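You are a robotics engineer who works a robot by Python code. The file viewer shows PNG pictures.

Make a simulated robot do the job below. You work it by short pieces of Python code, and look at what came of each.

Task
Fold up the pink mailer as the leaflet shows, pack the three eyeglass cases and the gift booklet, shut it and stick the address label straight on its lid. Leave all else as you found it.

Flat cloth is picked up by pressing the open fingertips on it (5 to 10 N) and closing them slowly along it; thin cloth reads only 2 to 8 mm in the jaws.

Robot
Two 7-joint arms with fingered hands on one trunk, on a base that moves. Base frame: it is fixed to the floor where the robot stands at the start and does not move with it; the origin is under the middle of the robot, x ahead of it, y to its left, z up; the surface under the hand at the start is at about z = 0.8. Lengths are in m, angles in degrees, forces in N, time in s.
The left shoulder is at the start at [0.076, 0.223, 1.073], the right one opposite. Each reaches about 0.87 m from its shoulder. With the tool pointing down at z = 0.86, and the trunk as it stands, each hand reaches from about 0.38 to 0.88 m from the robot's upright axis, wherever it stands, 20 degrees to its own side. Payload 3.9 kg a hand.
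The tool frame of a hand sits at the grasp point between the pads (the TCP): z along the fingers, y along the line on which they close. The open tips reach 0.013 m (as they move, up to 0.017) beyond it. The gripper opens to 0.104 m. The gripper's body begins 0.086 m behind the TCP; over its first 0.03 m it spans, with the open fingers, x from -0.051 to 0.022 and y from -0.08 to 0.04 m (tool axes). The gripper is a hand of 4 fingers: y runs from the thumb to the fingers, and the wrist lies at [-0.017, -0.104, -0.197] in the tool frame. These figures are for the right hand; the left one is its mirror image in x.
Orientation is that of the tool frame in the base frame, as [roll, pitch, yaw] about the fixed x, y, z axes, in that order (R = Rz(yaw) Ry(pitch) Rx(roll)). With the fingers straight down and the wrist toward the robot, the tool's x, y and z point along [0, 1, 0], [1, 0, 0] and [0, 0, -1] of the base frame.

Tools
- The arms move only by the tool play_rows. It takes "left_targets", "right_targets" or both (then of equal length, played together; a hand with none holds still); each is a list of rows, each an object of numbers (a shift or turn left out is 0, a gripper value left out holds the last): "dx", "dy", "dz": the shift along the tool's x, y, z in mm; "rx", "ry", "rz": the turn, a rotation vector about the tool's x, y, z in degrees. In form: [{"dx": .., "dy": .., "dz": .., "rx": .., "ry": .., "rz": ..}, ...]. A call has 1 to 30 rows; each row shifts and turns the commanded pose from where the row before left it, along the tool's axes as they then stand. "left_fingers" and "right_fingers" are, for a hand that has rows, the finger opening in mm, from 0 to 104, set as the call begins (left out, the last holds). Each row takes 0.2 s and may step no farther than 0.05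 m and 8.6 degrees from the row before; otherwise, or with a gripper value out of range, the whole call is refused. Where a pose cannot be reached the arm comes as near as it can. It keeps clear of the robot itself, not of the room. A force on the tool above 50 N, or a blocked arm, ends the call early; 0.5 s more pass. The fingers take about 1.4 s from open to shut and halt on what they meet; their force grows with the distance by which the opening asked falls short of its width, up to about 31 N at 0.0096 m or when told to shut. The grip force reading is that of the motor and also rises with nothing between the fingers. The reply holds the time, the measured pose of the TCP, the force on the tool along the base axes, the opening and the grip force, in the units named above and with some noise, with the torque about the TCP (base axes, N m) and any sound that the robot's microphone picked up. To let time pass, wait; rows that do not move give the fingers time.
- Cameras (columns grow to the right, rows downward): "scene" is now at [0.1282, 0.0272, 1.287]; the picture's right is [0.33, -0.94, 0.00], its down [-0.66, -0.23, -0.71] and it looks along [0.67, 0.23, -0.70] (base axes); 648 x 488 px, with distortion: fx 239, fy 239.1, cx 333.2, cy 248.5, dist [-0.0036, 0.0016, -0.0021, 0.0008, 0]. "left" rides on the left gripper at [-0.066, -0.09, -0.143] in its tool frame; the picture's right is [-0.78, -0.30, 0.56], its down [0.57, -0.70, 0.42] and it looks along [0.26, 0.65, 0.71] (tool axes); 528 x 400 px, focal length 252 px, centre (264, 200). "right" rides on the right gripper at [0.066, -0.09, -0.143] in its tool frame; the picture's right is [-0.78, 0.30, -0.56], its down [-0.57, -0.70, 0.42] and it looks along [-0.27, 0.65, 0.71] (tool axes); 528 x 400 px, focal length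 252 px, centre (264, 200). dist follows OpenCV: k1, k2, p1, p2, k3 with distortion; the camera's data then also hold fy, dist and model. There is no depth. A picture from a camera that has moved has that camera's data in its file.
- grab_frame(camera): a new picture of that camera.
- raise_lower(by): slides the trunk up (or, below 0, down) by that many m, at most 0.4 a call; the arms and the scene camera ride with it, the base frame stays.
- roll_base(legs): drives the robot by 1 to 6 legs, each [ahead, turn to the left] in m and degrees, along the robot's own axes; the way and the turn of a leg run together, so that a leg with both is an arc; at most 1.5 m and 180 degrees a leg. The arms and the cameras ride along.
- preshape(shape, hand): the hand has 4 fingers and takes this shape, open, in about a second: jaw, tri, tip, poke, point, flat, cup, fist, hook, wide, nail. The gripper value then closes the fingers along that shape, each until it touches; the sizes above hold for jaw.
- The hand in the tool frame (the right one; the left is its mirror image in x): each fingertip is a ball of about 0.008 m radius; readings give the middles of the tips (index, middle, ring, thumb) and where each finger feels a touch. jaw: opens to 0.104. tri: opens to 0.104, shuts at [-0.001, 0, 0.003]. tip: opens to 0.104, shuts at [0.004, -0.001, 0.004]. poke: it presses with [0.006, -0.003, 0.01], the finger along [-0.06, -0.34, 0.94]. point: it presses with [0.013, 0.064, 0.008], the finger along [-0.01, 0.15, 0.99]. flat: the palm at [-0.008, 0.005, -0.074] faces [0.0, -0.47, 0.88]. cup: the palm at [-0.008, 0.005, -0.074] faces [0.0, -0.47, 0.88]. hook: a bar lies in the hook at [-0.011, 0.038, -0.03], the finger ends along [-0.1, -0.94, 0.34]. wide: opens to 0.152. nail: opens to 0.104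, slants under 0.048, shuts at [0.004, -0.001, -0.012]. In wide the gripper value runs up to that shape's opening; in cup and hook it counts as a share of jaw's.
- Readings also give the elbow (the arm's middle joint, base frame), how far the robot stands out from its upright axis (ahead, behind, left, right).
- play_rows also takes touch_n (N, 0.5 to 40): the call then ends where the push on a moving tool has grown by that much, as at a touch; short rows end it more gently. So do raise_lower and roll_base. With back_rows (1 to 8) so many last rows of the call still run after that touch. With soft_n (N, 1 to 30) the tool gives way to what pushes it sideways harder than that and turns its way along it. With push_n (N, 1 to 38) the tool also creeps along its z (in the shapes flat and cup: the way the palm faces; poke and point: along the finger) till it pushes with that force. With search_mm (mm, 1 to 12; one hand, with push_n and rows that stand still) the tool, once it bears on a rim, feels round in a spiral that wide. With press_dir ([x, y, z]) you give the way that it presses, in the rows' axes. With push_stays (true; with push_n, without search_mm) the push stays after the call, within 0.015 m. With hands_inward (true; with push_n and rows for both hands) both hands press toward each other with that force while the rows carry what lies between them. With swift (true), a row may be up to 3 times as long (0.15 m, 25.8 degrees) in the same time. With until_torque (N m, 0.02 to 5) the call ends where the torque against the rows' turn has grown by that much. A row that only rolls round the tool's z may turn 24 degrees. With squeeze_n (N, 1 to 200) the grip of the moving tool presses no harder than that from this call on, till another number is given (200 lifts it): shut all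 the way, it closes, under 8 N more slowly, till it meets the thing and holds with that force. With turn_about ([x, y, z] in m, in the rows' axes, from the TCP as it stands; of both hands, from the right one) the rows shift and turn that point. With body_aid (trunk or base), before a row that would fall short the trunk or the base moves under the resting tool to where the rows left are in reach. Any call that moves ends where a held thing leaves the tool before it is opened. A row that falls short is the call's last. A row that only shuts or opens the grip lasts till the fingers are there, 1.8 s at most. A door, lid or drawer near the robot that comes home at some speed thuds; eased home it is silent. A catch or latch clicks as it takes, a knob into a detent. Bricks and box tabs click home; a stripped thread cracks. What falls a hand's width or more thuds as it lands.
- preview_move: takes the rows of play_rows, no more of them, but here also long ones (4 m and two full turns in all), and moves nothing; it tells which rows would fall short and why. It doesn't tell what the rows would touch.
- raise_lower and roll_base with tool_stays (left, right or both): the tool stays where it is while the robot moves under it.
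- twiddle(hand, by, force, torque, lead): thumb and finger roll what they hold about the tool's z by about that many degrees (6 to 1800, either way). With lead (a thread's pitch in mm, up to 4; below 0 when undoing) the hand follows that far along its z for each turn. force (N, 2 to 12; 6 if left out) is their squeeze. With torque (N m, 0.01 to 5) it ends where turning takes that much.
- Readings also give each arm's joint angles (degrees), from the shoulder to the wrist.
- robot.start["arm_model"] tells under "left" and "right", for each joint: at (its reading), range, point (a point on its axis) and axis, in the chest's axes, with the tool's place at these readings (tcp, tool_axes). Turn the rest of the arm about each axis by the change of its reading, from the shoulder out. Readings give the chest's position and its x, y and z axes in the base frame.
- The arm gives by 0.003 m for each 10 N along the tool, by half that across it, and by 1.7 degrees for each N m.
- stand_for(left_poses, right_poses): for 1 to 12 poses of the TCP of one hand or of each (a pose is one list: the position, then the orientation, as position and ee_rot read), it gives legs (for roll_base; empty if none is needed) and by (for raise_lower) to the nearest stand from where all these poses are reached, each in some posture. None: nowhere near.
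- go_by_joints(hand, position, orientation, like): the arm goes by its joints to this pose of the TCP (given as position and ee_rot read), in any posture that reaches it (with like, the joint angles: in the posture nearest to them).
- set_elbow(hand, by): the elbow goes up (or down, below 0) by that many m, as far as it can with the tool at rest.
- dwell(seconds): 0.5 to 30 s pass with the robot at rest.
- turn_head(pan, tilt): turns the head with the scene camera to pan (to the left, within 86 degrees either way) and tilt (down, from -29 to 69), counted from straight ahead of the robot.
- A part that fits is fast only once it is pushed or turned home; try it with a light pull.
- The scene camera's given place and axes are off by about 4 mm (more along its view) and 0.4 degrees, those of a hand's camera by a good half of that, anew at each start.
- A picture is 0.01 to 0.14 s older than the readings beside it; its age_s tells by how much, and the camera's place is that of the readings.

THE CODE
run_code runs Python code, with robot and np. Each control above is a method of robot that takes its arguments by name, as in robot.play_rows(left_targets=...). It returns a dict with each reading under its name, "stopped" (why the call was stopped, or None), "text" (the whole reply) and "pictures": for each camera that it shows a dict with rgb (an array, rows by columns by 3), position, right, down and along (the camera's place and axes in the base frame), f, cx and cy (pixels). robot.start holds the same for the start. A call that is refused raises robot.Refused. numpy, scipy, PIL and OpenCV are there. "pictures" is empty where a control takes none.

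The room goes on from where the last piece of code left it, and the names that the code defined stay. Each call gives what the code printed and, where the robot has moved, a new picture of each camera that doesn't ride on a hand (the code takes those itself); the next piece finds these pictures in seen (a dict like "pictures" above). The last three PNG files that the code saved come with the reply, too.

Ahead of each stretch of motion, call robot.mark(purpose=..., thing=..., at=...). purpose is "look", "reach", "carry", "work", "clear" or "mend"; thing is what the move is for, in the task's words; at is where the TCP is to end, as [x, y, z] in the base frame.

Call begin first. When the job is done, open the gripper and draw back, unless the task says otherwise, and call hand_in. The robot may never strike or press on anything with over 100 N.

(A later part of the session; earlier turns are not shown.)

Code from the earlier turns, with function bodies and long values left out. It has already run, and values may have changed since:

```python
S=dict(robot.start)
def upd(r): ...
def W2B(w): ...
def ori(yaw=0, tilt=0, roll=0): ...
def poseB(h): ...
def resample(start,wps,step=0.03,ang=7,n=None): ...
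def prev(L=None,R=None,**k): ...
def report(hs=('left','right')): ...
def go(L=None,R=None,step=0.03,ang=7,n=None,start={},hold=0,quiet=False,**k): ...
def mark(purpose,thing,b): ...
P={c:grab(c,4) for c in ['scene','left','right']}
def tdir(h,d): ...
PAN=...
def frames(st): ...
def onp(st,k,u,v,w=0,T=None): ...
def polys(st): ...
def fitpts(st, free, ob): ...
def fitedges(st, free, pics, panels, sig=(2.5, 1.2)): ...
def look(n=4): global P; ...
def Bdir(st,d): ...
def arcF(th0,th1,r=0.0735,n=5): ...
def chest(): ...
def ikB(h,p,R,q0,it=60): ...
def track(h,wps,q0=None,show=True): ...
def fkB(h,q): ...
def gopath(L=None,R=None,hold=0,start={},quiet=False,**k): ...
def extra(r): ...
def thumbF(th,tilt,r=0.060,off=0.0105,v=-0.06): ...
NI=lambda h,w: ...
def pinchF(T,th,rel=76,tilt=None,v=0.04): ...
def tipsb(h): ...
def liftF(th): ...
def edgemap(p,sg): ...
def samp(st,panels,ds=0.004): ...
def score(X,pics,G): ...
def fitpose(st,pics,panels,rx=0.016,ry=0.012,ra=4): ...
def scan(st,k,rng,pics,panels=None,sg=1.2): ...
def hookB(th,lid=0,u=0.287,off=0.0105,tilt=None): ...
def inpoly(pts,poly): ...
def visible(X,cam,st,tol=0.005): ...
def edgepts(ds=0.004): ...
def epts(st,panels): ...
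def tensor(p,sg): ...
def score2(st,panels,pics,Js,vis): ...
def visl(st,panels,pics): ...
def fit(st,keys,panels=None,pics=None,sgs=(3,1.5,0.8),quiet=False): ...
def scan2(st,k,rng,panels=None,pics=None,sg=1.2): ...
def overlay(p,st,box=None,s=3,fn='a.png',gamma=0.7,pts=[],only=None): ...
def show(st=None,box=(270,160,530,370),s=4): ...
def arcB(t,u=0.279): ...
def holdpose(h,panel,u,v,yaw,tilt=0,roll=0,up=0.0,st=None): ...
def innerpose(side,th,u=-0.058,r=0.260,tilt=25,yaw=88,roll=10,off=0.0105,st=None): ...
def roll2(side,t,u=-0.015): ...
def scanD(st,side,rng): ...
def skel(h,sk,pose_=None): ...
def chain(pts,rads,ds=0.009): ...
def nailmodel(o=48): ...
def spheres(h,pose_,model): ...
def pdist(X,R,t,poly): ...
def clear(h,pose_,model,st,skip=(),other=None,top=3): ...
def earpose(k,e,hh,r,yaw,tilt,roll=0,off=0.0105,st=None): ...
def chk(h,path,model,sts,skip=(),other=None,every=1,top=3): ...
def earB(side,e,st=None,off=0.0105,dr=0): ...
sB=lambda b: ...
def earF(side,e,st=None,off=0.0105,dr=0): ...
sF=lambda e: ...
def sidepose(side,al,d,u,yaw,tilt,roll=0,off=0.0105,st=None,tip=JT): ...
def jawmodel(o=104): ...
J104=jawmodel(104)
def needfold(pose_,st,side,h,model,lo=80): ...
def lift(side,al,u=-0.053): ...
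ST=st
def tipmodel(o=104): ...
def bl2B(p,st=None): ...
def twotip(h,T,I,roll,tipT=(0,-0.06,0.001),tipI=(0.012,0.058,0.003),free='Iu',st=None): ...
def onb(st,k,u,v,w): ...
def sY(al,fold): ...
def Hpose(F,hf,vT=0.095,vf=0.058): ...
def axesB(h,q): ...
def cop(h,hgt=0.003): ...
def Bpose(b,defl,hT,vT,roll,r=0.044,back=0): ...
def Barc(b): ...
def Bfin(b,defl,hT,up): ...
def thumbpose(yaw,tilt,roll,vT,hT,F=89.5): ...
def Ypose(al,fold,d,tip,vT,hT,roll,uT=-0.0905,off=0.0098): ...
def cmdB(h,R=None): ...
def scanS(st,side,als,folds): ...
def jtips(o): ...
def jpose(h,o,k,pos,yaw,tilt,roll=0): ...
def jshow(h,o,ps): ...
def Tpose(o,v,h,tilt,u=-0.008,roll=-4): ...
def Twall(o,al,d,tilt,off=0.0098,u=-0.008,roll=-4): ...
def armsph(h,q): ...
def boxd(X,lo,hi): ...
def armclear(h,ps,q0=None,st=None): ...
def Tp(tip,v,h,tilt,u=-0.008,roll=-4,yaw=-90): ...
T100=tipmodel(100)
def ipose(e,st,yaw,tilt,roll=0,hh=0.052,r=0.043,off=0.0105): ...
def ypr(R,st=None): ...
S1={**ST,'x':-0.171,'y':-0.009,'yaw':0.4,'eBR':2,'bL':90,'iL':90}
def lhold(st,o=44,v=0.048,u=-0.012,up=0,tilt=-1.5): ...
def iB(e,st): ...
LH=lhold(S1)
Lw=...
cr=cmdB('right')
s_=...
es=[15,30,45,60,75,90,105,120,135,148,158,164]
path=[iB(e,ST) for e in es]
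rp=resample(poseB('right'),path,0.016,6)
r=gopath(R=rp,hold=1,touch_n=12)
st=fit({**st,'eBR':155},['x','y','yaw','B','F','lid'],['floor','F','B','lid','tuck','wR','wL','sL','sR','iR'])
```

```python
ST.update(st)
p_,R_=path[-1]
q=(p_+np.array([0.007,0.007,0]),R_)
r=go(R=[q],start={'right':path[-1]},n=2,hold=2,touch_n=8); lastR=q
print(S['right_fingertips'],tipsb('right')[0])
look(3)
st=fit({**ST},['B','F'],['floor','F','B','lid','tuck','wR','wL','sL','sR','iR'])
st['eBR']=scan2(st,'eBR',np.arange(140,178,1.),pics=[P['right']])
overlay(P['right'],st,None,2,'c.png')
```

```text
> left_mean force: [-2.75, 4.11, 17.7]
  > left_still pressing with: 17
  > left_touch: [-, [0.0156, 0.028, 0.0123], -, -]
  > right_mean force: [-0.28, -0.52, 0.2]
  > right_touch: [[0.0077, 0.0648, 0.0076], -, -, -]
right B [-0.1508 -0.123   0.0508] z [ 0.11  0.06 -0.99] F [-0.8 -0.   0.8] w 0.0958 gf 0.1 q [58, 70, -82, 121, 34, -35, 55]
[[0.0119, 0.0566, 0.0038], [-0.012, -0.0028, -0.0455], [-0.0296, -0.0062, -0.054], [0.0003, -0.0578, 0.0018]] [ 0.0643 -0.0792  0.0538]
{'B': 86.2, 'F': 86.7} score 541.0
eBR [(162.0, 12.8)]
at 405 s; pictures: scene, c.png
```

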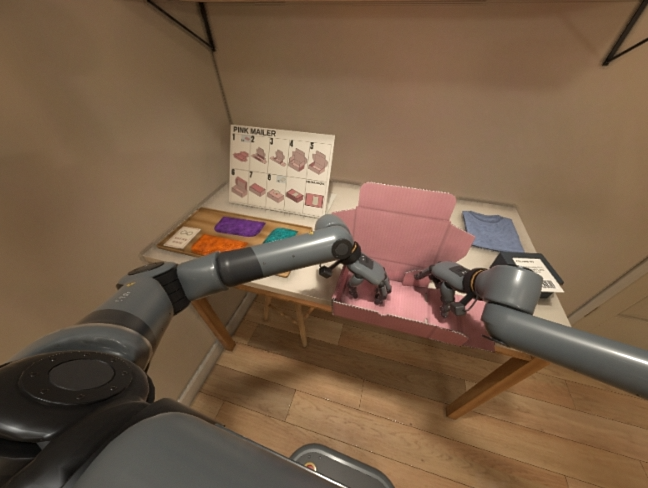

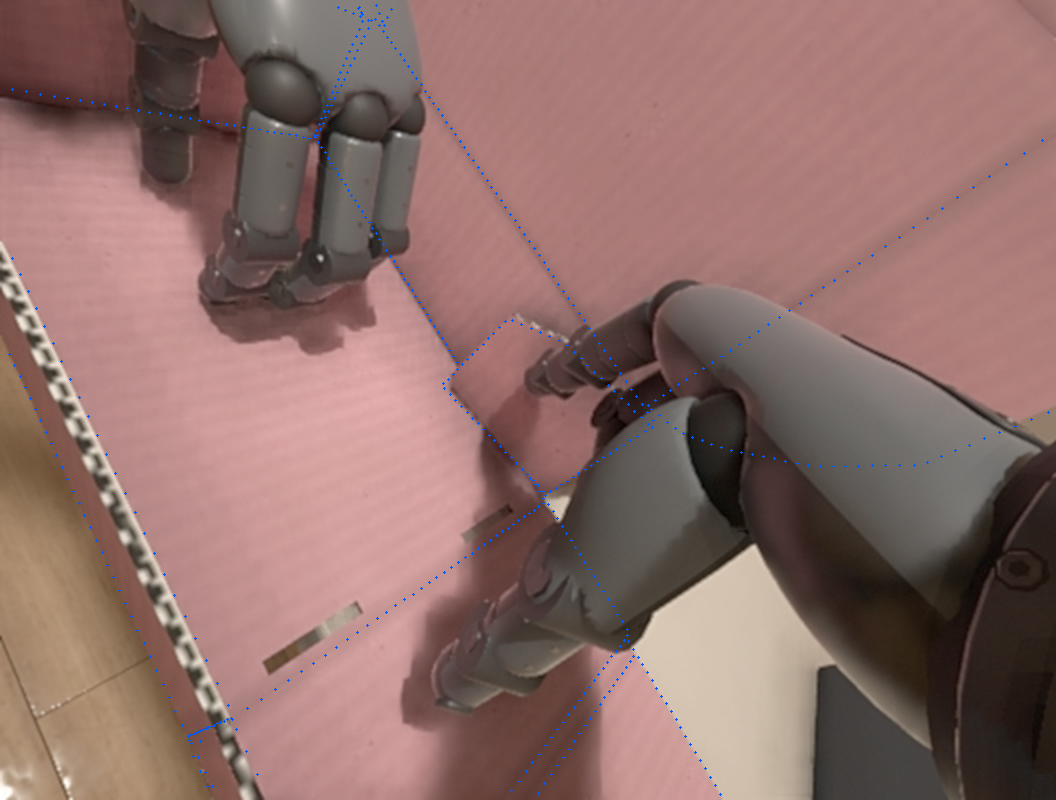

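```python
ST.update(st); ST['B']=87
J0=jawmodel(0); J55=jawmodel(55)
oth=spheres('left',poseB('left'),jawmodel(44))[:2]
def touchshift(h,ps,model,st,panel,n,gap=0.0003):
    # shift pose along n until the hand just touches the panel
    T=frames(st)[panel]; p,R=ps; p=p+n*0.04
    for i in range(60):
        X,r_,_=spheres(h,(p,R),model); d=(pdist(X,*T,PAN[panel][3])-r_-0.0015).min()
        if abs(d-gap)<1e-4: break
        p=p-n*(d-gap)
    return p,R
def jF(e,st,back=0):
    s2={**st,'eFR':e}; R=ori(st['yaw']+np.interp(e,[0,60,165],[75,88,90]),np.interp(e,[0,60,100,165],[14,26,28,20]),np.interp(e,[0,60,100,165],[-8,0,0,6]))
    T=frames(s2); n=-T['eFR'][0][:,2]
    f=np.clip((e-75)/50,0,1); tip=(1-f)*jtips(0)['R']+f*jtips(0)['I']; rr=(1-f)*np.interp(e,[0,75],[0.056,0.060])+f*0.046
    p=onp(s2,'eFR',-(0.08+0.044),-(0.1205+rr),-0.0098)-R@tip
    p,R=touchshift('right',(p,R),J0,s2,'eFR',n); return p+n*back,R
esF=[0,15,30,45,60,75,90,105,120,135,148,158,165]
SB={**ST,'eBR':82}
pathF=[jF(e,SB) for e in esF]
chk('right',pathF,J0,[{**SB,'eFR':e} for e in esF],other=oth,top=4)
for e,p in list(zip(esF,pathF))[::3]: print(e,jshow('right',0,p))
ret=[iB(e,ST) for e in (150,130,110,92,76)]
up1=(ret[-1][0]+[-0.005,-0.012,0.035],ret[-1][1]); up2=(bl2B((-0.045,-0.185,0.112)),ori(55,0,0))
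app=[(bl2B((-0.10,-0.185,0.105)),ori(68,5,-4)),(jF(0,SB,0.012)[0]+[0,0,0.035],jF(0,SB)[1]),jF(0,SB,0.006)]
q=track('right',ret+[up1,up2]+app+pathF)
chk('right',ret+[up1,up2],T100,[{**ST,'eBR':max(e,82)} for e in (150,130,110,92,76,76,76)],other=oth)
print(clear('right',up2,J104,SB,other=oth)); chk('right',resample(up2,app,0.02),J0,SB)
```

```text
0 [-0.296 -0.18   0.039] [('rtip-eFR', 0), ('ring-eFR', 0), ('middle-eFR', 18), ('mtip-eFR', 18)]
1 [-0.282 -0.183  0.04 ] [('ring-eFR', 0), ('rtip-eFR', 1), ('middle-eFR', 15), ('mtip-eFR', 17)]
2 [-0.267 -0.182  0.042] [('ring-eFR', 0), ('rtip-eFR', 1), ('middle-eFR', 12), ('mtip-eFR', 15)]
3 [-0.252 -0.177  0.043] [('ring-eFR', 0), ('rtip-eFR', 0), ('middle-eFR', 9), ('mtip-eFR', 11)]
4 [-0.24  -0.168  0.045] [('rtip-eFR', 0), ('ring-eFR', 1), ('middle-eFR', 7), ('mtip-eFR', 8)]
5 [-0.231 -0.155  0.045] [('rtip-eFR', 0), ('ring-eFR', 2), ('middle-eFR', 3), ('mtip-eFR', 3)]
6 [-0.219 -0.143  0.046] [('itip-eFR', 0), ('mtip-eFR', 1), ('index-eFR', 2), ('middle-eFR', 2)]
7 [-0.21  -0.133  0.047] [('itip-eFR', 0), ('index-eFR', 2), ('mtip-eFR', 5), ('ring-eBR', 7)]
8 [-0.206 -0.12   0.047] [('itip-eFR', 0), ('index-eFR', 2), ('mtip-eFR', 9), ('middle-eFR', 12)]
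9 [-0.209 -0.108  0.047] [('itip-eFR', 0), ('index-eFR', 2), ('mtip-eFR', 13), ('middle-eFR', 15)]
10 [-0.216 -0.099  0.047] [('itip-eFR', 0), ('index-eFR', 2), ('ttip-eFR', 14), ('mtip-eFR', 15)]
11 [-0.222 -0.094  0.047] [('itip-eFR', 0), ('index-eFR', 2), ('ttip-eFR', 12), ('thumb-eFR', 15)]
12 [-0.227 -0.091  0.046] [('itip-eFR', 0), ('index-eFR', 2), ('ttip-eFR', 11), ('itip-F', 12)]
0 {'T': [-0.124, -0.184, 0.035], 'I': [-0.127, -0.166, 0.036], 'M': [-0.11, -0.171, 0.038], 'R': [-0.092, -0.177, 0.045]}
45 {'T': [-0.079, -0.181, 0.038], 'I': [-0.085, -0.164, 0.043], 'M': [-0.067, -0.166, 0.043], 'R': [-0.048, -0.169, 0.047]}
90 {'T': [-0.046, -0.147, 0.04], 'I': [-0.053, -0.131, 0.046], 'M': [-0.035, -0.131, 0.046], 'R': [-0.016, -0.133, 0.05]}
135 {'T': [-0.036, -0.111, 0.042], 'I': [-0.043, -0.095, 0.048], 'M': [-0.025, -0.095, 0.046], 'R': [-0.006, -0.097, 0.049]}
165 {'T': [-0.055, -0.095, 0.042], 'I': [-0.061, -0.079, 0.047], 'M': [-0.043, -0.078, 0.044], 'R': [-0.024, -0.08, 0.046]}
[-0.162 -0.136  0.054] [52, 72, -75, 123, 37, -37, 50] marg 20 err 0.0 0.0 elbow [-0.49 -0.47  0.32] wrist [-0.26 -0.22  0.24]
[-0.171 -0.147  0.055] [48, 73, -70, 125, 39, -39, 47] marg 18 err 0.0 0.0 elbow [-0.51 -0.47  0.31] wrist [-0.27 -0.23  0.24]
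[-0.175 -0.161  0.056] [44, 75, -67, 126, 41, -40, 44] marg 18 err 0.0 0.0 elbow [-0.52 -0.48  0.31] wrist [-0.27 -0.24  0.24]
[-0.175 -0.173  0.057] [42, 76, -63, 126, 44, -41, 41] marg 18 err 0.0 0.0 elbow [-0.52 -0.48  0.31] wrist [-0.27 -0.25  0.25]
[-0.173 -0.181  0.056] [38, 75, -60, 126, 39, -42, 45] marg 18 err 0.0 0.0 elbow [-0.53 -0.48  0.3 ] wrist [-0.28 -0.25  0.24]
[-0.178 -0.193  0.091] [38, 80, -55, 130, 46, -44, 43] marg 14 err 0.0 0.0 elbow [-0.54 -0.49  0.32] wrist [-0.28 -0.26  0.28]
[-0.218 -0.189  0.112] [45, 85, -52, 130, 88, -45, -5] marg 14 err 0.0 0.0 elbow [-0.54 -0.49  0.36] wrist [-0.26 -0.28  0.31]
[-0.273 -0.189  0.105] [30, 94, -40, 138, 99, -38, -27] marg 5 err 0.0 0.0 elbow [-0.59 -0.5   0.38] wrist [-0.32 -0.3   0.29]
[-0.308 -0.18   0.073] [5, 93, -22, 139, 111, -31, -52] marg 4 err 0.0 0.0 elbow [-0.63 -0.51  0.36] wrist [-0.35 -0.32  0.24]
[-0.302 -0.18   0.038] [0, 81, -22, 136, 99, -37, -51] marg 8 err 0.0 0.0 elbow [-0.64 -0.5   0.29] wrist [-0.35 -0.32  0.2 ]
[-0.296 -0.18   0.039] [-2, 74, -18, 135, 95, -43, -50] marg 9 err 0.0 0.0 elbow [-0.64 -0.49  0.26] wrist [-0.34 -0.32  0.2 ]
[-0.282 -0.183  0.04 ] [-1, 65, -14, 128, 100, -54, -57] marg 16 err 0.0 0.0 elbow [-0.64 -0.48  0.22] wrist [-0.31 -0.34  0.2 ]
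[-0.267 -0.182  0.042] [3, 57, -12, 121, 103, -64, -61] marg 23 err 0.0 0.0 elbow [-0.62 -0.46  0.19] wrist [-0.29 -0.35  0.19]
[-0.252 -0.177  0.043] [8, 51, -12, 114, 105, -71, -64] marg 29 err 0.0 0.0 elbow [-0.6  -0.44  0.17] wrist [-0.26 -0.35  0.18]
[-0.24  -0.168  0.045] [12, 48, -13, 108, 108, -76, -66] marg 36 err 0.0 0.0 elbow [-0.57 -0.43  0.16] wrist [-0.23 -0.35  0.18]
[-0.231 -0.155  0.045] [14, 46, -14, 106, 107, -76, -66] marg 37 err 0.0 0.0 elbow [-0.56 -0.42  0.16] wrist [-0.22 -0.34  0.17]
[-0.219 -0.143  0.046] [17, 44, -15, 104, 106, -76, -66] marg 39 err 0.0 0.0 elbow [-0.55 -0.41  0.16] wrist [-0.21 -0.33  0.17]
[-0.21  -0.133  0.047] [19, 42, -17, 102, 106, -75, -65] marg 39 err 0.0 0.0 elbow [-0.54 -0.4   0.16] wrist [-0.2  -0.32  0.17]
[-0.206 -0.12   0.047] [22, 42, -20, 102, 104, -75, -62] marg 40 err 0.0 0.0 elbow [-0.52 -0.4   0.16] wrist [-0.19 -0.3   0.18]
[-0.209 -0.108  0.047] [24, 43, -23, 103, 103, -74, -59] marg 41 err 0.0 0.0 elbow [-0.52 -0.4   0.17] wrist [-0.19 -0.28  0.18]
[-0.216 -0.099  0.047] [25, 44, -25, 104, 102, -73, -56] marg 39 err 0.0 0.0 elbow [-0.52 -0.4   0.17] wrist [-0.19 -0.27  0.19]
[-0.222 -0.094  0.047] [25, 44, -27, 106, 102, -72, -54] marg 38 err 0.0 0.0 elbow [-0.51 -0.41  0.17] wrist [-0.19 -0.26  0.19]
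[-0.227 -0.091  0.046] [26, 45, -28, 107, 102, -72, -53] marg 37 err 0.0 0.0 elbow [-0.51 -0.41  0.18] wrist [-0.2  -0.26  0.19]
0 [-0.162 -0.136  0.054] [('index-eBR', 1), ('itip-eBR', 1), ('index-lid', 18)]
1 [-0.171 -0.147  0.055] [('index-eBR', 1), ('itip-eBR', 1), ('thumb-eFR', 24)]
2 [-0.175 -0.161  0.056] [('index-eBR', 1), ('itip-eBR', 1), ('thumb-eFR', 21)]
3 [-0.175 -0.173  0.057] [('index-eBR', 1), ('itip-eBR', 2), ('thumb-eFR', 22)]
4 [-0.173 -0.181  0.056] [('index-eBR', 5), ('itip-eBR', 6), ('thumb-eFR', 23)]
5 [-0.178 -0.193  0.091] [('itip-eBR', 23), ('index-eBR', 30), ('index-wR', 32)]
6 [-0.218 -0.189  0.112] [('itip-eBR', 47), ('index-eBR', 55), ('ttip-eFR', 55)]
[('mtip-eBR', 39), ('rtip-eBR', 42), ('itip-eBR', 46)]
0 [-0.238 -0.189  0.11 ] [('itip-eFR', 31), ('ttip-eFR', 36), ('index-eFR', 40)]
1 [-0.258 -0.189  0.107] [('itip-eFR', 25), ('mtip-eFR', 29), ('ttip-eFR', 32)]
2 [-0.276 -0.188  0.102] [('mtip-eFR', 23), ('itip-eFR', 27), ('rtip-eFR', 32)]
3 [-0.291 -0.184  0.089] [('rtip-eFR', 17), ('mtip-eFR', 18), ('middle-eFR', 26)]
4 [-0.305 -0.181  0.076] [('rtip-eFR', 12), ('ring-eFR', 20), ('mtip-eFR', 26)]
5 [-0.305 -0.18   0.058] [('rtip-eFR', 9), ('ring-eFR', 11), ('mtip-eFR', 26)]
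6 [-0.302 -0.18   0.038] [('rtip-eFR', 6), ('ring-eFR', 6), ('middle-eFR', 24)]
at 405 s; pictures: none, as the robot has not moved
```

```python
def jF(e,st,back=0):
    s2={**st,'eFR':e}; R=ori(st['yaw']+np.interp(e,[0,60,165],[88,90,90]),np.interp(e,[0,60,100,165],[20,26,28,20]),np.interp(e,[0,60,100,165],[-7,0,0,6]))
    T=frames(s2); n=-T['eFR'][0][:,2]
    f=np.clip((e-75)/50,0,1); tip=(1-f)*jtips(0)['R']+f*jtips(0)['I']; rr=(1-f)*np.interp(e,[0,75],[0.056,0.060])+f*0.046
    p=onp(s2,'eFR',-(0.08+0.044),-(0.1205+rr),-0.0098)-R@tip
    p,R=touchshift('right',(p,R),J0,s2,'eFR',n); return p+n*back,R
up1=(ret[-1][0]+[-0.005,-0.010,0.028],ori(42,0,0)); up2=(bl2B((-0.03,-0.19,0.102)),ori(66,0,0))
app=[(bl2B((-0.075,-0.195,0.098)),ori(80,8,-3)),(jF(0,SB,0.012)[0]+[0,-0.008,0.045],ori(87,17,-7)),jF(0,SB,0.008)]
print(clear('right',up2,J104,SB,other=oth,top=4)); chk('right',resample(up2,app,0.02),J0,SB)
q=track('right',[ret[-1],up1,up2]+app)
mark('clear','back right ear of the mailer',up2[0])
r=go(R=ret+[up1,up2],start={'right':lastR},step=0.018,ang=6)
look(2)
print(scan2({**ST},'eBR',np.arange(60,110,1.)))
overlay(P['scene'],SB,(270,160,530,370),4,'a.png');overlay(P['right'],SB,None,2,'c.png')
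```

```text
[('mtip-eBR', 27), ('rtip-eBR', 28), ('itip-eBR', 36), ('ring-eBR', 36)]
0 [-0.222 -0.196  0.1  ] [('itip-eFR', 33), ('index-eFR', 40), ('ttip-eFR', 41)]
1 [-0.24  -0.198  0.099] [('itip-eFR', 22), ('index-eFR', 30), ('ttip-eFR', 31)]
2 [-0.258 -0.198  0.095] [('itip-eFR', 18), ('mtip-eFR', 21), ('ttip-eFR', 25)]
3 [-0.277 -0.197  0.091] [('mtip-eFR', 16), ('rtip-eFR', 23), ('itip-eFR', 24)]
4 [-0.296 -0.195  0.086] [('rtip-eFR', 18), ('mtip-eFR', 24), ('ring-eFR', 27)]
5 [-0.307 -0.193  0.076] [('rtip-eFR', 16), ('ring-eFR', 24), ('mtip-eFR', 30)]
6 [-0.305 -0.19   0.057] [('rtip-eFR', 9), ('ring-eFR', 11), ('mtip-eFR', 27)]
7 [-0.303 -0.186  0.038] [('rtip-eFR', 8), ('ring-eFR', 9), ('mtip-eFR', 27)]
[-0.173 -0.181  0.056] [50, 79, -74, 126, 37, -37, 53] marg 17 err 0.0 0.0 elbow [-0.52 -0.48  0.34] wrist [-0.28 -0.25  0.24]
[-0.178 -0.191  0.084] [58, 82, -72, 125, 72, -38, 17] marg 19 err 0.0 0.0 elbow [-0.52 -0.48  0.37] wrist [-0.24 -0.27  0.28]
[-0.203 -0.194  0.102] [55, 83, -60, 122, 102, -47, -25] marg 22 err 0.0 0.0 elbow [-0.52 -0.48  0.37] wrist [-0.23 -0.3   0.3 ]
[-0.248 -0.199  0.098] [34, 85, -39, 125, 116, -49, -52] marg 19 err 0.0 0.0 elbow [-0.57 -0.5   0.35] wrist [-0.26 -0.33  0.28]
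[-0.307 -0.194  0.083] [0, 77, -9, 130, 118, -56, -67] marg 14 err 0.0 0.0 elbow [-0.64 -0.5   0.28] wrist [-0.32 -0.35  0.24]
[-0.303 -0.186  0.038] [-2, 61, -10, 125, 108, -64, -70] marg 19 err 0.0 0.0 elbow [-0.64 -0.47  0.21] wrist [-0.31 -0.35  0.19]
  > left_still pressing with: 17
  > left_touch: [-, [0.0159, 0.0275, 0.0118], -, -]
right B [-0.2034 -0.1934  0.1019] z [ 0.   -0.01 -1.  ] F [ 0.1 -0.6  0.3] w 0.0958 gf 0.0 q [73, 85, -82, 122, 108, -39, -28]
eBR [(89.0, 53.7), (62.0, 11.8)]
89.0
at 408 s; pictures: scene, a.png, c.png
```

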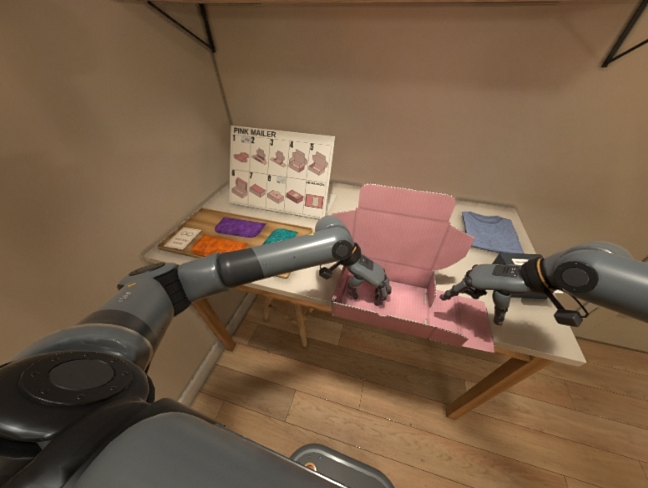

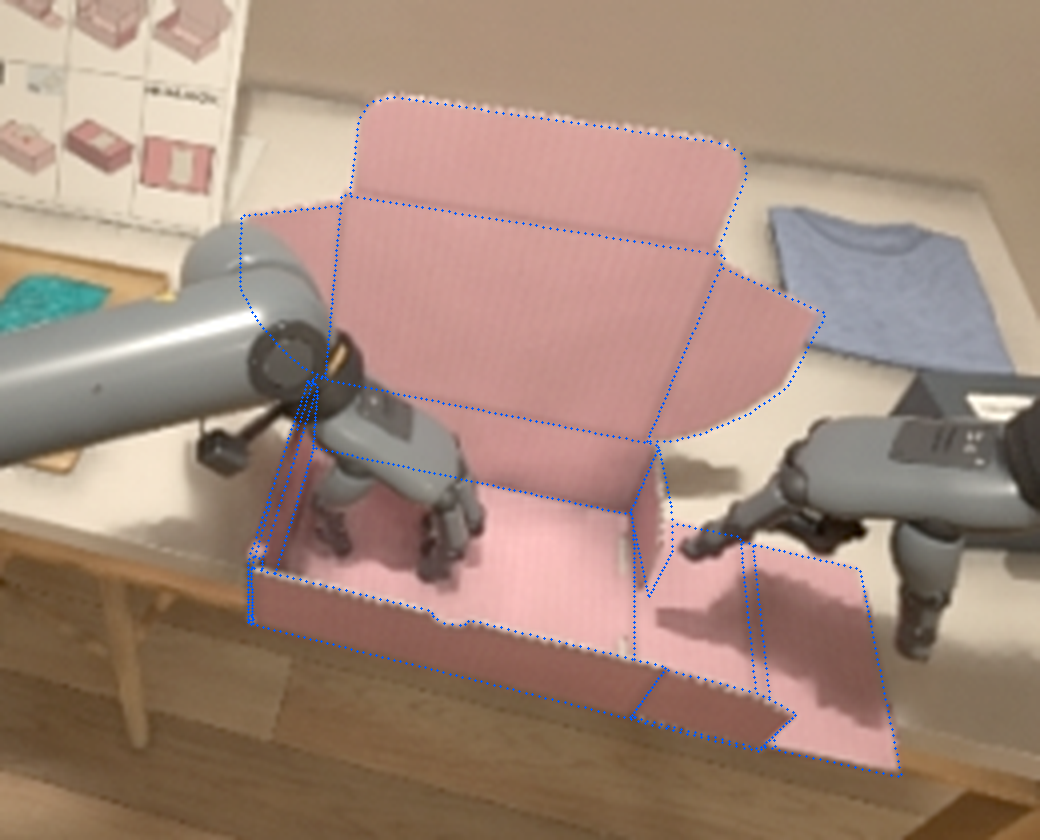

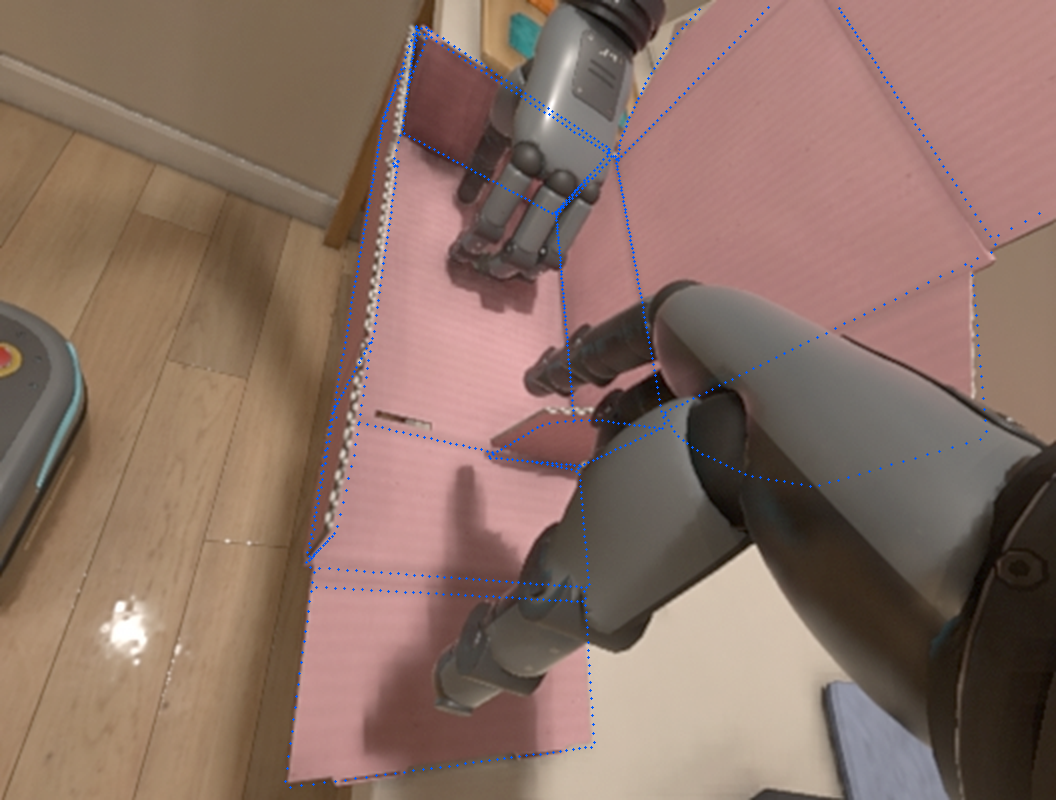

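```python
ST['eBR']=89; ST['B']=86.3; SB=dict(ST)
def jF(e,st,back=0):
    s2={**st,'eFR':e}; R=ori(st['yaw']+np.interp(e,[0,60,165],[88,90,90]),np.interp(e,[0,60,100,165],[20,26,28,20]),np.interp(e,[0,60,100,165],[-7,0,0,6]))
    T=frames(s2); n=-T['eFR'][0][:,2]
    f=np.clip((e-75)/55,0,1); tip=(1-f)*jtips(0)['R']+f*jtips(0)['I']; rr=(1-f)*np.interp(e,[0,75],[0.056,0.058])+f*0.043
    p=onp(s2,'eFR',-(0.08+0.044),-(0.1205+rr),-0.0098)-R@tip
    p,R=touchshift('right',(p,R),J0,s2,'eFR',n); return p+n*back,R
esF=[0,15,30,45,60,75,90,105,120,135,148,160]
pathF=[jF(e,SB) for e in esF]
print([min([c for c in clear('right',p,J0,{**SB,'eFR':e},other=oth,top=30) if 'eFR' not in c[0]],key=lambda x:x[1]) for e,p in zip(esF,pathF)])
r=upd(robot.preshape(shape='jaw',hand='right')); extra(r)
mark('reach','front right ear of the mailer',pathF[0][0])
r=go(R=app,right_fingers=0,step=0.017)
print(S['right_fingertips'],tipsb('right'))
if not r['stopped'] and np.linalg.norm(poseB('right')[0]-app[-1][0])<0.004:
    mark('work','front right ear of the mailer: fold it in',pathF[-1][0])
    r=gopath(R=resample(app[-1],pathF,0.016,6),start={'right':app[-1]},hold=1,touch_n=12); lastR=pathF[-1]
    print(S['right_fingertips'],tipsb('right'))
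look(2)
st=fit({**ST,'eFR':158},['x','y','yaw','B','F'],['floor','F','B','lid','tuck','wR','wL','sL','sR','iR'])
st['eFR']=scan2(st,'eFR',np.arange(120,176,1.))
show(st)
```

```text
[('rtip-sR', 35), ('mtip-sR', 32), ('ttip-sR', 27), ('ttip-sR', 27), ('index-F', 25), ('index-F', 18), ('itip-F', 19), ('rtip-eBR', 9), ('ring-eBR', 7), ('ring-eBR', 17), ('itip-F', 22), ('itip-F', 14)]
  > left_still pressing with: 17
  > left_touch: [-, [0.0153, 0.0285, 0.0125], -, -]
  > left_still pressing with: 17
  > left_touch: [-, [0.0159, 0.0288, 0.0121], -, -]
right B [-0.3034 -0.1854  0.0362] z [ 0.13  0.34 -0.93] F [0.2 0.7 0.5] w 0.0352 gf 0.1 q [50, 91, -73, 122, 151, -38, -98]
[[0.0089, 0.0246, 0.0048], [-0.0109, 0.0242, 0.0041], [-0.0326, 0.0251, 0.0001], [0.0005, -0.0254, 0.0026]] [[-0.1384 -0.1569  0.0391]
 [-0.1188 -0.1582  0.0421]
 [-0.0978 -0.1596  0.0488]
 [-0.1299 -0.2049  0.025 ]]
  > left_still pressing with: 17
  > left_touch: [-, [0.0153, 0.0281, 0.013], -, -]
  > right_touch: [[0.0166, 0.0134, -0.0072], -, -, -]
right B [-0.222  -0.0958  0.0473] z [-0.09  0.36 -0.93] F [-0.  -1.3 -0.9] w 0.0 gf 31.5 q [54, 66, -66, 104, 135, -48, -70]
[[0.0065, 0.004, 0.004], [-0.0118, 0.0038, 0.0031], [-0.0302, 0.0039, 0.0001], [-0.0012, -0.0019, 0.001]] [[-0.0556 -0.0869  0.0456]
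 [-0.0373 -0.0875  0.0447]
 [-0.0187 -0.0886  0.0458]
 [-0.0479 -0.0936  0.0456]]
{'x': -0.1732, 'y': -0.0038, 'yaw': -0.4, 'B': 85.8, 'F': 87.4} score 591.4
eFR [(155.0, 48.4), (168.0, 26.9), (142.0, 18.4)]
at 421 s; pictures: scene, a.png, b.png, c.png
```

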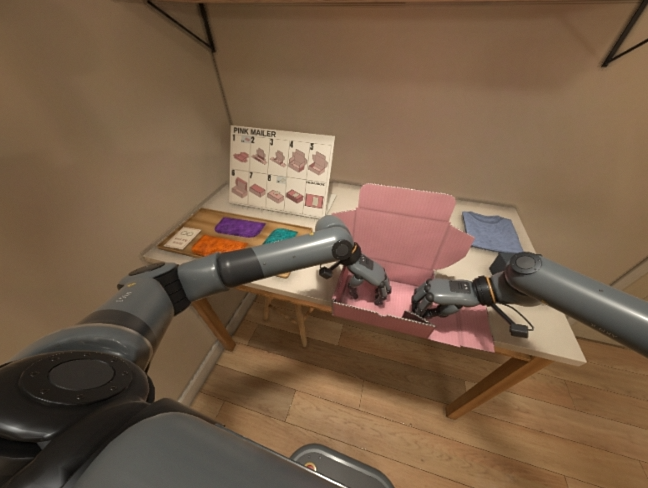

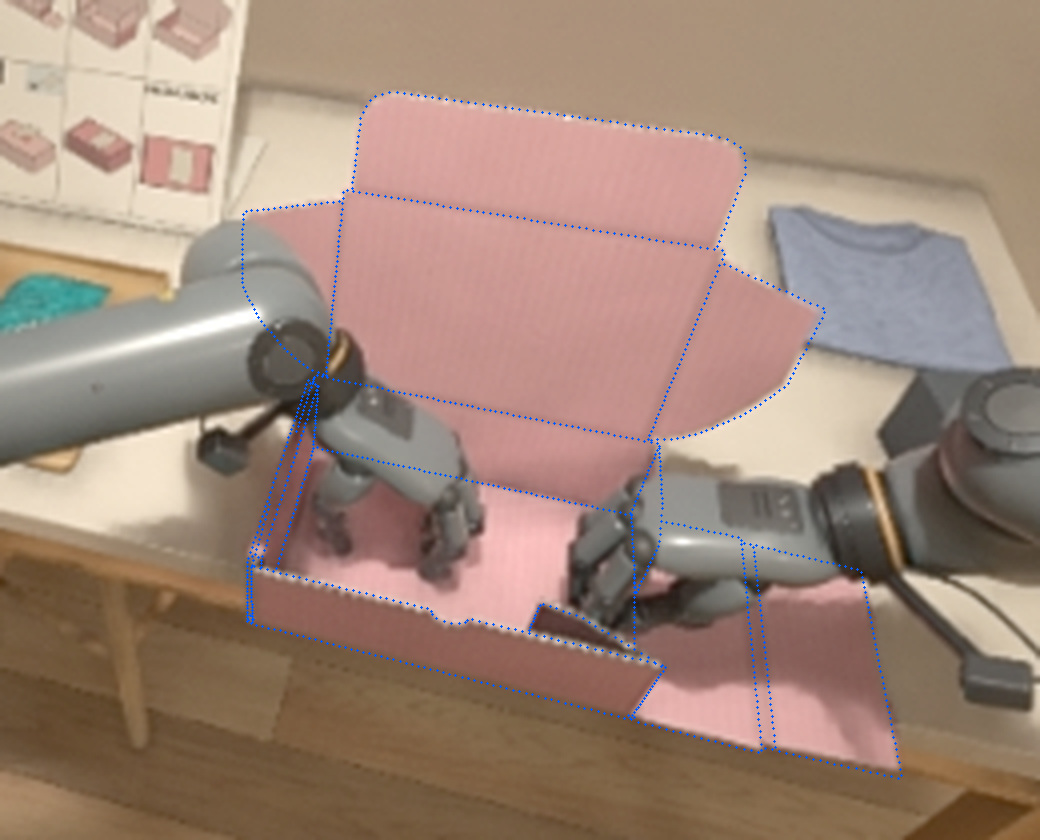

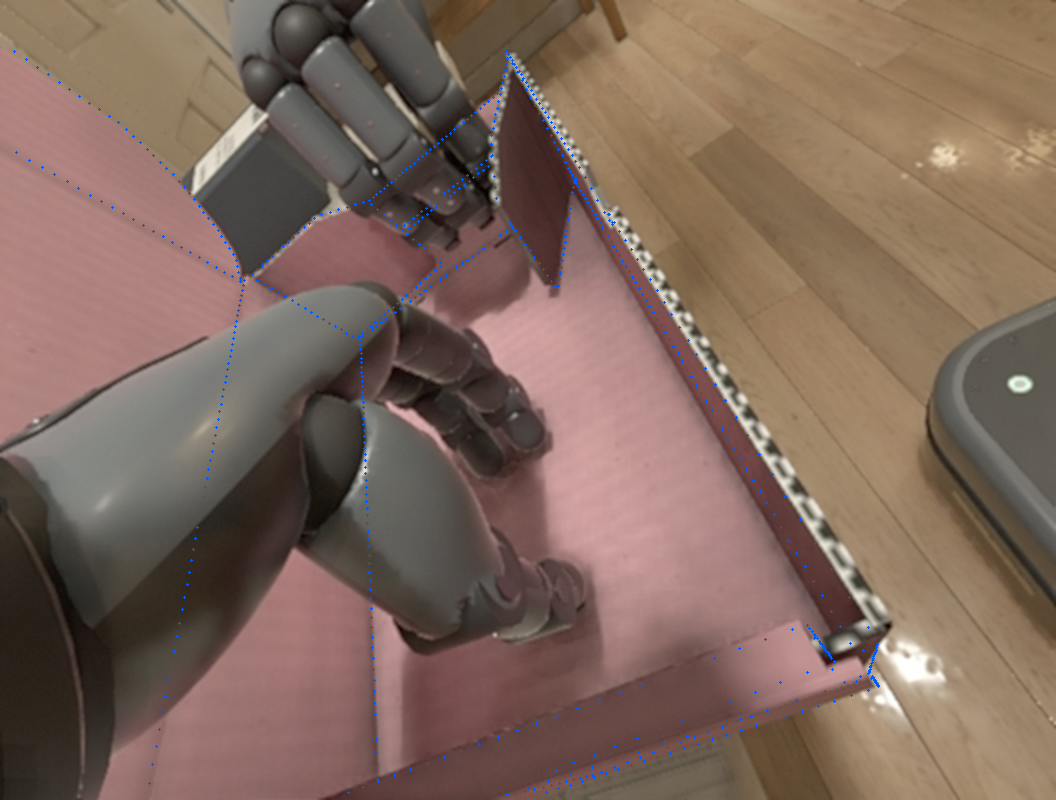

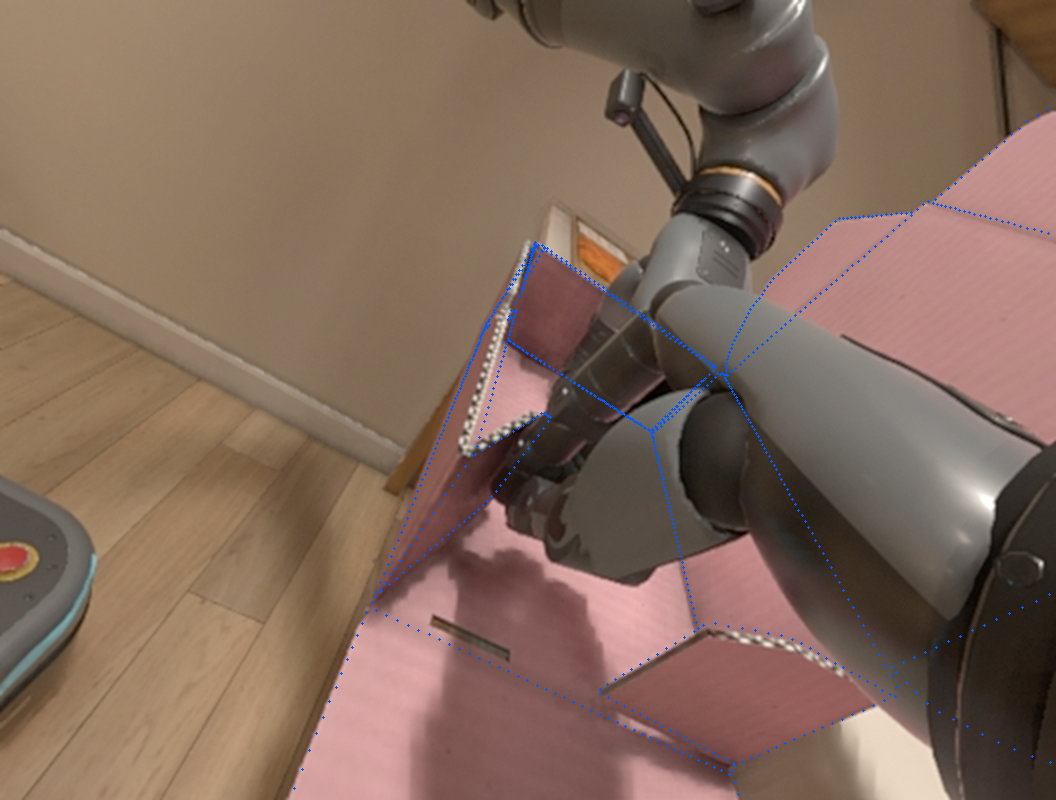

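```python
ST.update(st); ST['eFR']=84; ST['eBR']=89
def SS(al,fold,st=None): return {**(st or ST),'sR':al,'bR':fold/2,'iR':fold/2}
def tlift(al,fold,d,tilt,yaw,u=-0.061,back=0,o=55):
    s2=SS(al,fold); R=ori(ST['yaw']+yaw,tilt,0); n=-frames(s2)['iR'][0][:,2]
    p=onp(s2,'iR',u,-(0.205+d),-0.0098)-R@jtips(o)['T']
    M={k:v for k,v in J55.items() if k in('ttip','thumb')}
    p,R=touchshift('right',(p-n*0.03,R),M,s2,'iR',n); return p+n*back,R
LP=[(0,0,0.056,66,72),(12,8,0.056,64,72),(25,14,0.056,61,74),(40,16,0.056,56,77),(55,14,0.056,52,80),(70,14,0.056,47,83),(84,16,0.056,44,85),(88,35,0.054,42,86),(88,55,0.051,40,86),(88,78,0.048,38,86),(88,100,0.045,36,86)]
pathL=[tlift(*a) for a in LP]
oth=spheres('left',poseB('left'),jawmodel(44))[:2]
chk('right',pathL,J55,[SS(a[0],a[1]) for a in LP],other=oth,top=4)
for a,p in list(zip(LP,pathL))[::2]: print(a,jshow('right',55,p)['T'])
retF=[jF(e,ST) for e in (145,128,110,92,78)]
u0=tlift(*LP[0],back=0.006)
out=[(retF[-1][0]+[-0.012,-0.035,0.005],ori(88,32,0)),(bl2B((-0.085,-0.265,0.045)),ori(80,48,0)),(u0[0]+[-0.022,-0.035,0.004],ori(73,62,0)),(u0[0]+[-0.01,-0.016,0],u0[1]),u0]
ap=resample(retF[-1],out,0.018,6); chk('right',ap,J55,ST,other=oth)
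q=np.array(S['right_joint angles'])
for ps in retF[::2]+out+pathL[::2]:
    cl,q=armclear('right',ps,q); print(np.round(ps[0],3),np.round(q).astype(int).tolist(),cl[:2])
prev(R=retF+out+pathL,step=0.05,ang=12)
```

```text
0 [-0.232 -0.253  0.018] [('thumb-iR', 0), ('ttip-iR', 8), ('ttip-table', 17), ('thumb-table', 20)]
1 [-0.232 -0.25   0.061] [('thumb-iR', 0), ('ttip-iR', 1), ('ttip-table', 29), ('thumb-table', 35)]
2 [-0.231 -0.235  0.097] [('ttip-iR', 0), ('thumb-iR', 2), ('rtip-iR', 45), ('ttip-bR', 47)]
3 [-0.231 -0.21   0.126] [('ttip-iR', 0), ('thumb-iR', 4), ('rtip-iR', 43), ('ring-iR', 45)]
4 [-0.232 -0.182  0.147] [('ttip-iR', 0), ('thumb-iR', 5), ('rtip-iR', 42), ('mtip-iR', 45)]
5 [-0.232 -0.147  0.16 ] [('ttip-iR', 0), ('thumb-iR', 7), ('rtip-iR', 42), ('mtip-iR', 44)]
6 [-0.233 -0.11   0.165] [('ttip-iR', 0), ('thumb-iR', 8), ('rtip-iR', 42), ('mtip-iR', 43)]
7 [-0.233 -0.081  0.158] [('ttip-iR', 0), ('thumb-iR', 10), ('rtip-iR', 42), ('mtip-iR', 42)]
8 [-0.233 -0.066  0.145] [('ttip-iR', 0), ('thumb-iR', 10), ('ttip-F', 41), ('ttip-bR', 42)]
9 [-0.233 -0.054  0.126] [('ttip-iR', 0), ('thumb-iR', 9), ('ttip-F', 26), ('thumb-F', 32)]
10 [-0.233 -0.05   0.107] [('ttip-iR', 0), ('thumb-iR', 7), ('ttip-F', 14), ('thumb-F', 18)]
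(0, 0, 0.056, 66, 72) [-0.061, -0.261, -0.015]
(25, 14, 0.056, 61, 74) [-0.061, -0.246, 0.065]
(55, 14, 0.056, 52, 80) [-0.061, -0.198, 0.118]
(84, 16, 0.056, 44, 85) [-0.061, -0.13, 0.139]
(88, 55, 0.051, 40, 86) [-0.061, -0.088, 0.121]
(88, 100, 0.045, 36, 86) [-0.061, -0.074, 0.084]
0 [-0.236 -0.169  0.047] [('rtip-eFR', 0), ('mtip-eFR', 0), ('itip-eFR', 2)]
1 [-0.241 -0.186  0.049] [('mtip-eFR', 17), ('ttip-iR', 17), ('rtip-eFR', 18)]
2 [-0.245 -0.202  0.049] [('ttip-iR', 15), ('thumb-iR', 24), ('ttip-bR', 24)]
3 [-0.249 -0.219  0.048] [('ttip-iR', 13), ('thumb-iR', 21), ('ttip-bR', 34)]
4 [-0.253 -0.236  0.047] [('ttip-iR', 11), ('thumb-iR', 19), ('ttip-table', 42)]
5 [-0.257 -0.253  0.046] [('ttip-iR', 11), ('thumb-iR', 18), ('ttip-table', 45)]
6 [-0.26  -0.269  0.044] [('ttip-iR', 14), ('thumb-iR', 23), ('ttip-table', 47)]
7 [-0.257 -0.276  0.033] [('ttip-iR', 12), ('thumb-iR', 20), ('ttip-table', 43)]
8 [-0.255 -0.283  0.022] [('ttip-iR', 17), ('thumb-iR', 23), ('mtip-iR', 39)]
9 [-0.25  -0.282  0.015] [('ttip-iR', 17), ('thumb-iR', 21), ('mtip-iR', 33)]
10 [-0.241 -0.267  0.012] [('thumb-iR', 12), ('ttip-iR', 14), ('ttip-table', 26)]
11 [-0.232 -0.253  0.012] [('thumb-iR', 6), ('ttip-iR', 14), ('ttip-table', 17)]
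[-0.216 -0.103  0.047] [32, 55, -37, 104, 115, -62, -61] [('disp', 74), ('table', 123)]
[-0.212 -0.13   0.046] [22, 47, -22, 102, 110, -72, -66] [('disp', 67), ('table', 110)]
[-0.23  -0.153  0.044] [16, 46, -16, 105, 109, -75, -68] [('disp', 85), ('table', 108)]
[-0.242 -0.188  0.049] [10, 45, -7, 103, 113, -80, -72] [('table', 96), ('disp', 98)]
[-0.26  -0.268  0.045] [1, 38, 10, 92, 122, -91, -81] [('table', 57), ('disp', 146)]
[-0.254 -0.288  0.016] [3, 28, 17, 77, 125, -97, -89] [('table', 52), ('disp', 172)]
[-0.242 -0.269  0.012] [4, 24, 18, 75, 124, -97, -91] [('table', 40), ('disp', 164)]
[-0.232 -0.253  0.012] [5, 22, 17, 76, 123, -95, -91] [('table', 30), ('disp', 152)]
[-0.232 -0.253  0.018] [5, 22, 18, 77, 123, -95, -90] [('table', 29), ('disp', 152)]
[-0.231 -0.235  0.097] [2, 25, 18, 96, 121, -88, -75] [('table', 54), ('disp', 137)]
[-0.232 -0.182  0.147] [5, 30, 11, 108, 117, -83, -63] [('table', 123), ('disp', 124)]
[-0.233 -0.11   0.165] [12, 34, -1, 115, 111, -77, -55] [('disp', 134), ('table', 171)]
[-0.233 -0.066  0.145] [14, 34, -9, 117, 104, -71, -53] [('disp', 130), ('table', 165)]
[-0.233 -0.05   0.107] [15, 35, -15, 116, 100, -68, -54] [('disp', 120), ('table', 141)]
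13 rows: every row is in reach
right fingertips at the last pose, as now bent (base frame): [[0.446, 0.034, 0.905], [0.464, 0.036, 0.905], [0.483, 0.038, 0.908], [0.456, 0.029, 0.904]]
at 423 s; pictures: scene
```

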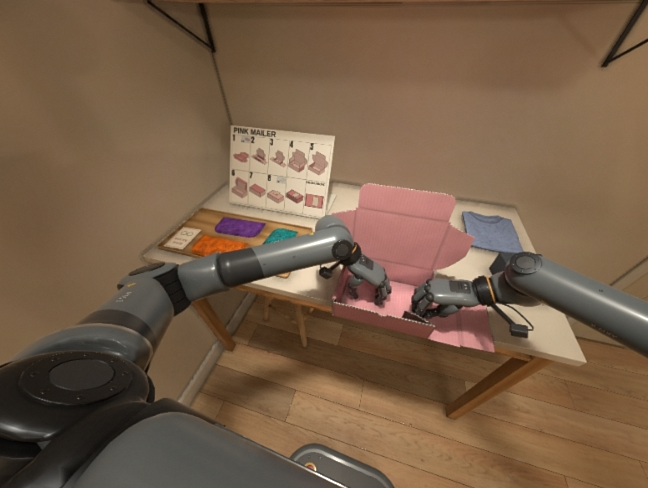

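```python
mark('clear','front right ear of the mailer',out[0][0])
r=go(R=retF+out[:1],start={'right':lastR},step=0.018,ang=6,quiet=True); print(r['stopped'])
mark('reach','right side wall of the mailer: under its corner',u0[0])
r=go(R=out[1:],start={'right':out[0]},right_fingers=55,step=0.02,ang=6,touch_n=None) if False else go(R=out[1:],start={'right':out[0]},right_fingers=55,step=0.02,ang=6)
lastR=out[-1]
print(tipsb('right'))
look(3)
st=fit(ST,['x','y','yaw','B','F'],['floor','F','B','lid','tuck','wR','wL','sL','sR','iR'])
st['eFR']=scan2(st,'eFR',np.arange(60,110,1.)); st['eBR']=scan2(st,'eBR',np.arange(60,110,1.))
show(st)
```

```text
None
  > left_still pressing with: 17
  > left_touch: [-, [0.0157, 0.0284, 0.0123], -, -]
right B [-0.2313 -0.2525  0.0085] z [ 0.29  0.87 -0.4 ] F [-0.9  0.5 -0.7] w 0.0532 gf 0.0 q [6, 39, -3, 71, 144, -86, -102]
[[-0.0606 -0.2288  0.0397]
 [-0.0404 -0.2357  0.039 ]
 [-0.0203 -0.2456  0.0418]
 [-0.0597 -0.2603 -0.0258]]
{'x': -0.1723, 'y': -0.0039, 'yaw': -0.1, 'B': 86.2, 'F': 87.0} score 700.1
eFR [(92.0, 57.6), (72.0, 21.6), (61.0, 17.8)]
eBR [(90.0, 47.9), (74.0, 16.7)]
at 428 s; pictures: scene, a.png, b.png, c.png
```

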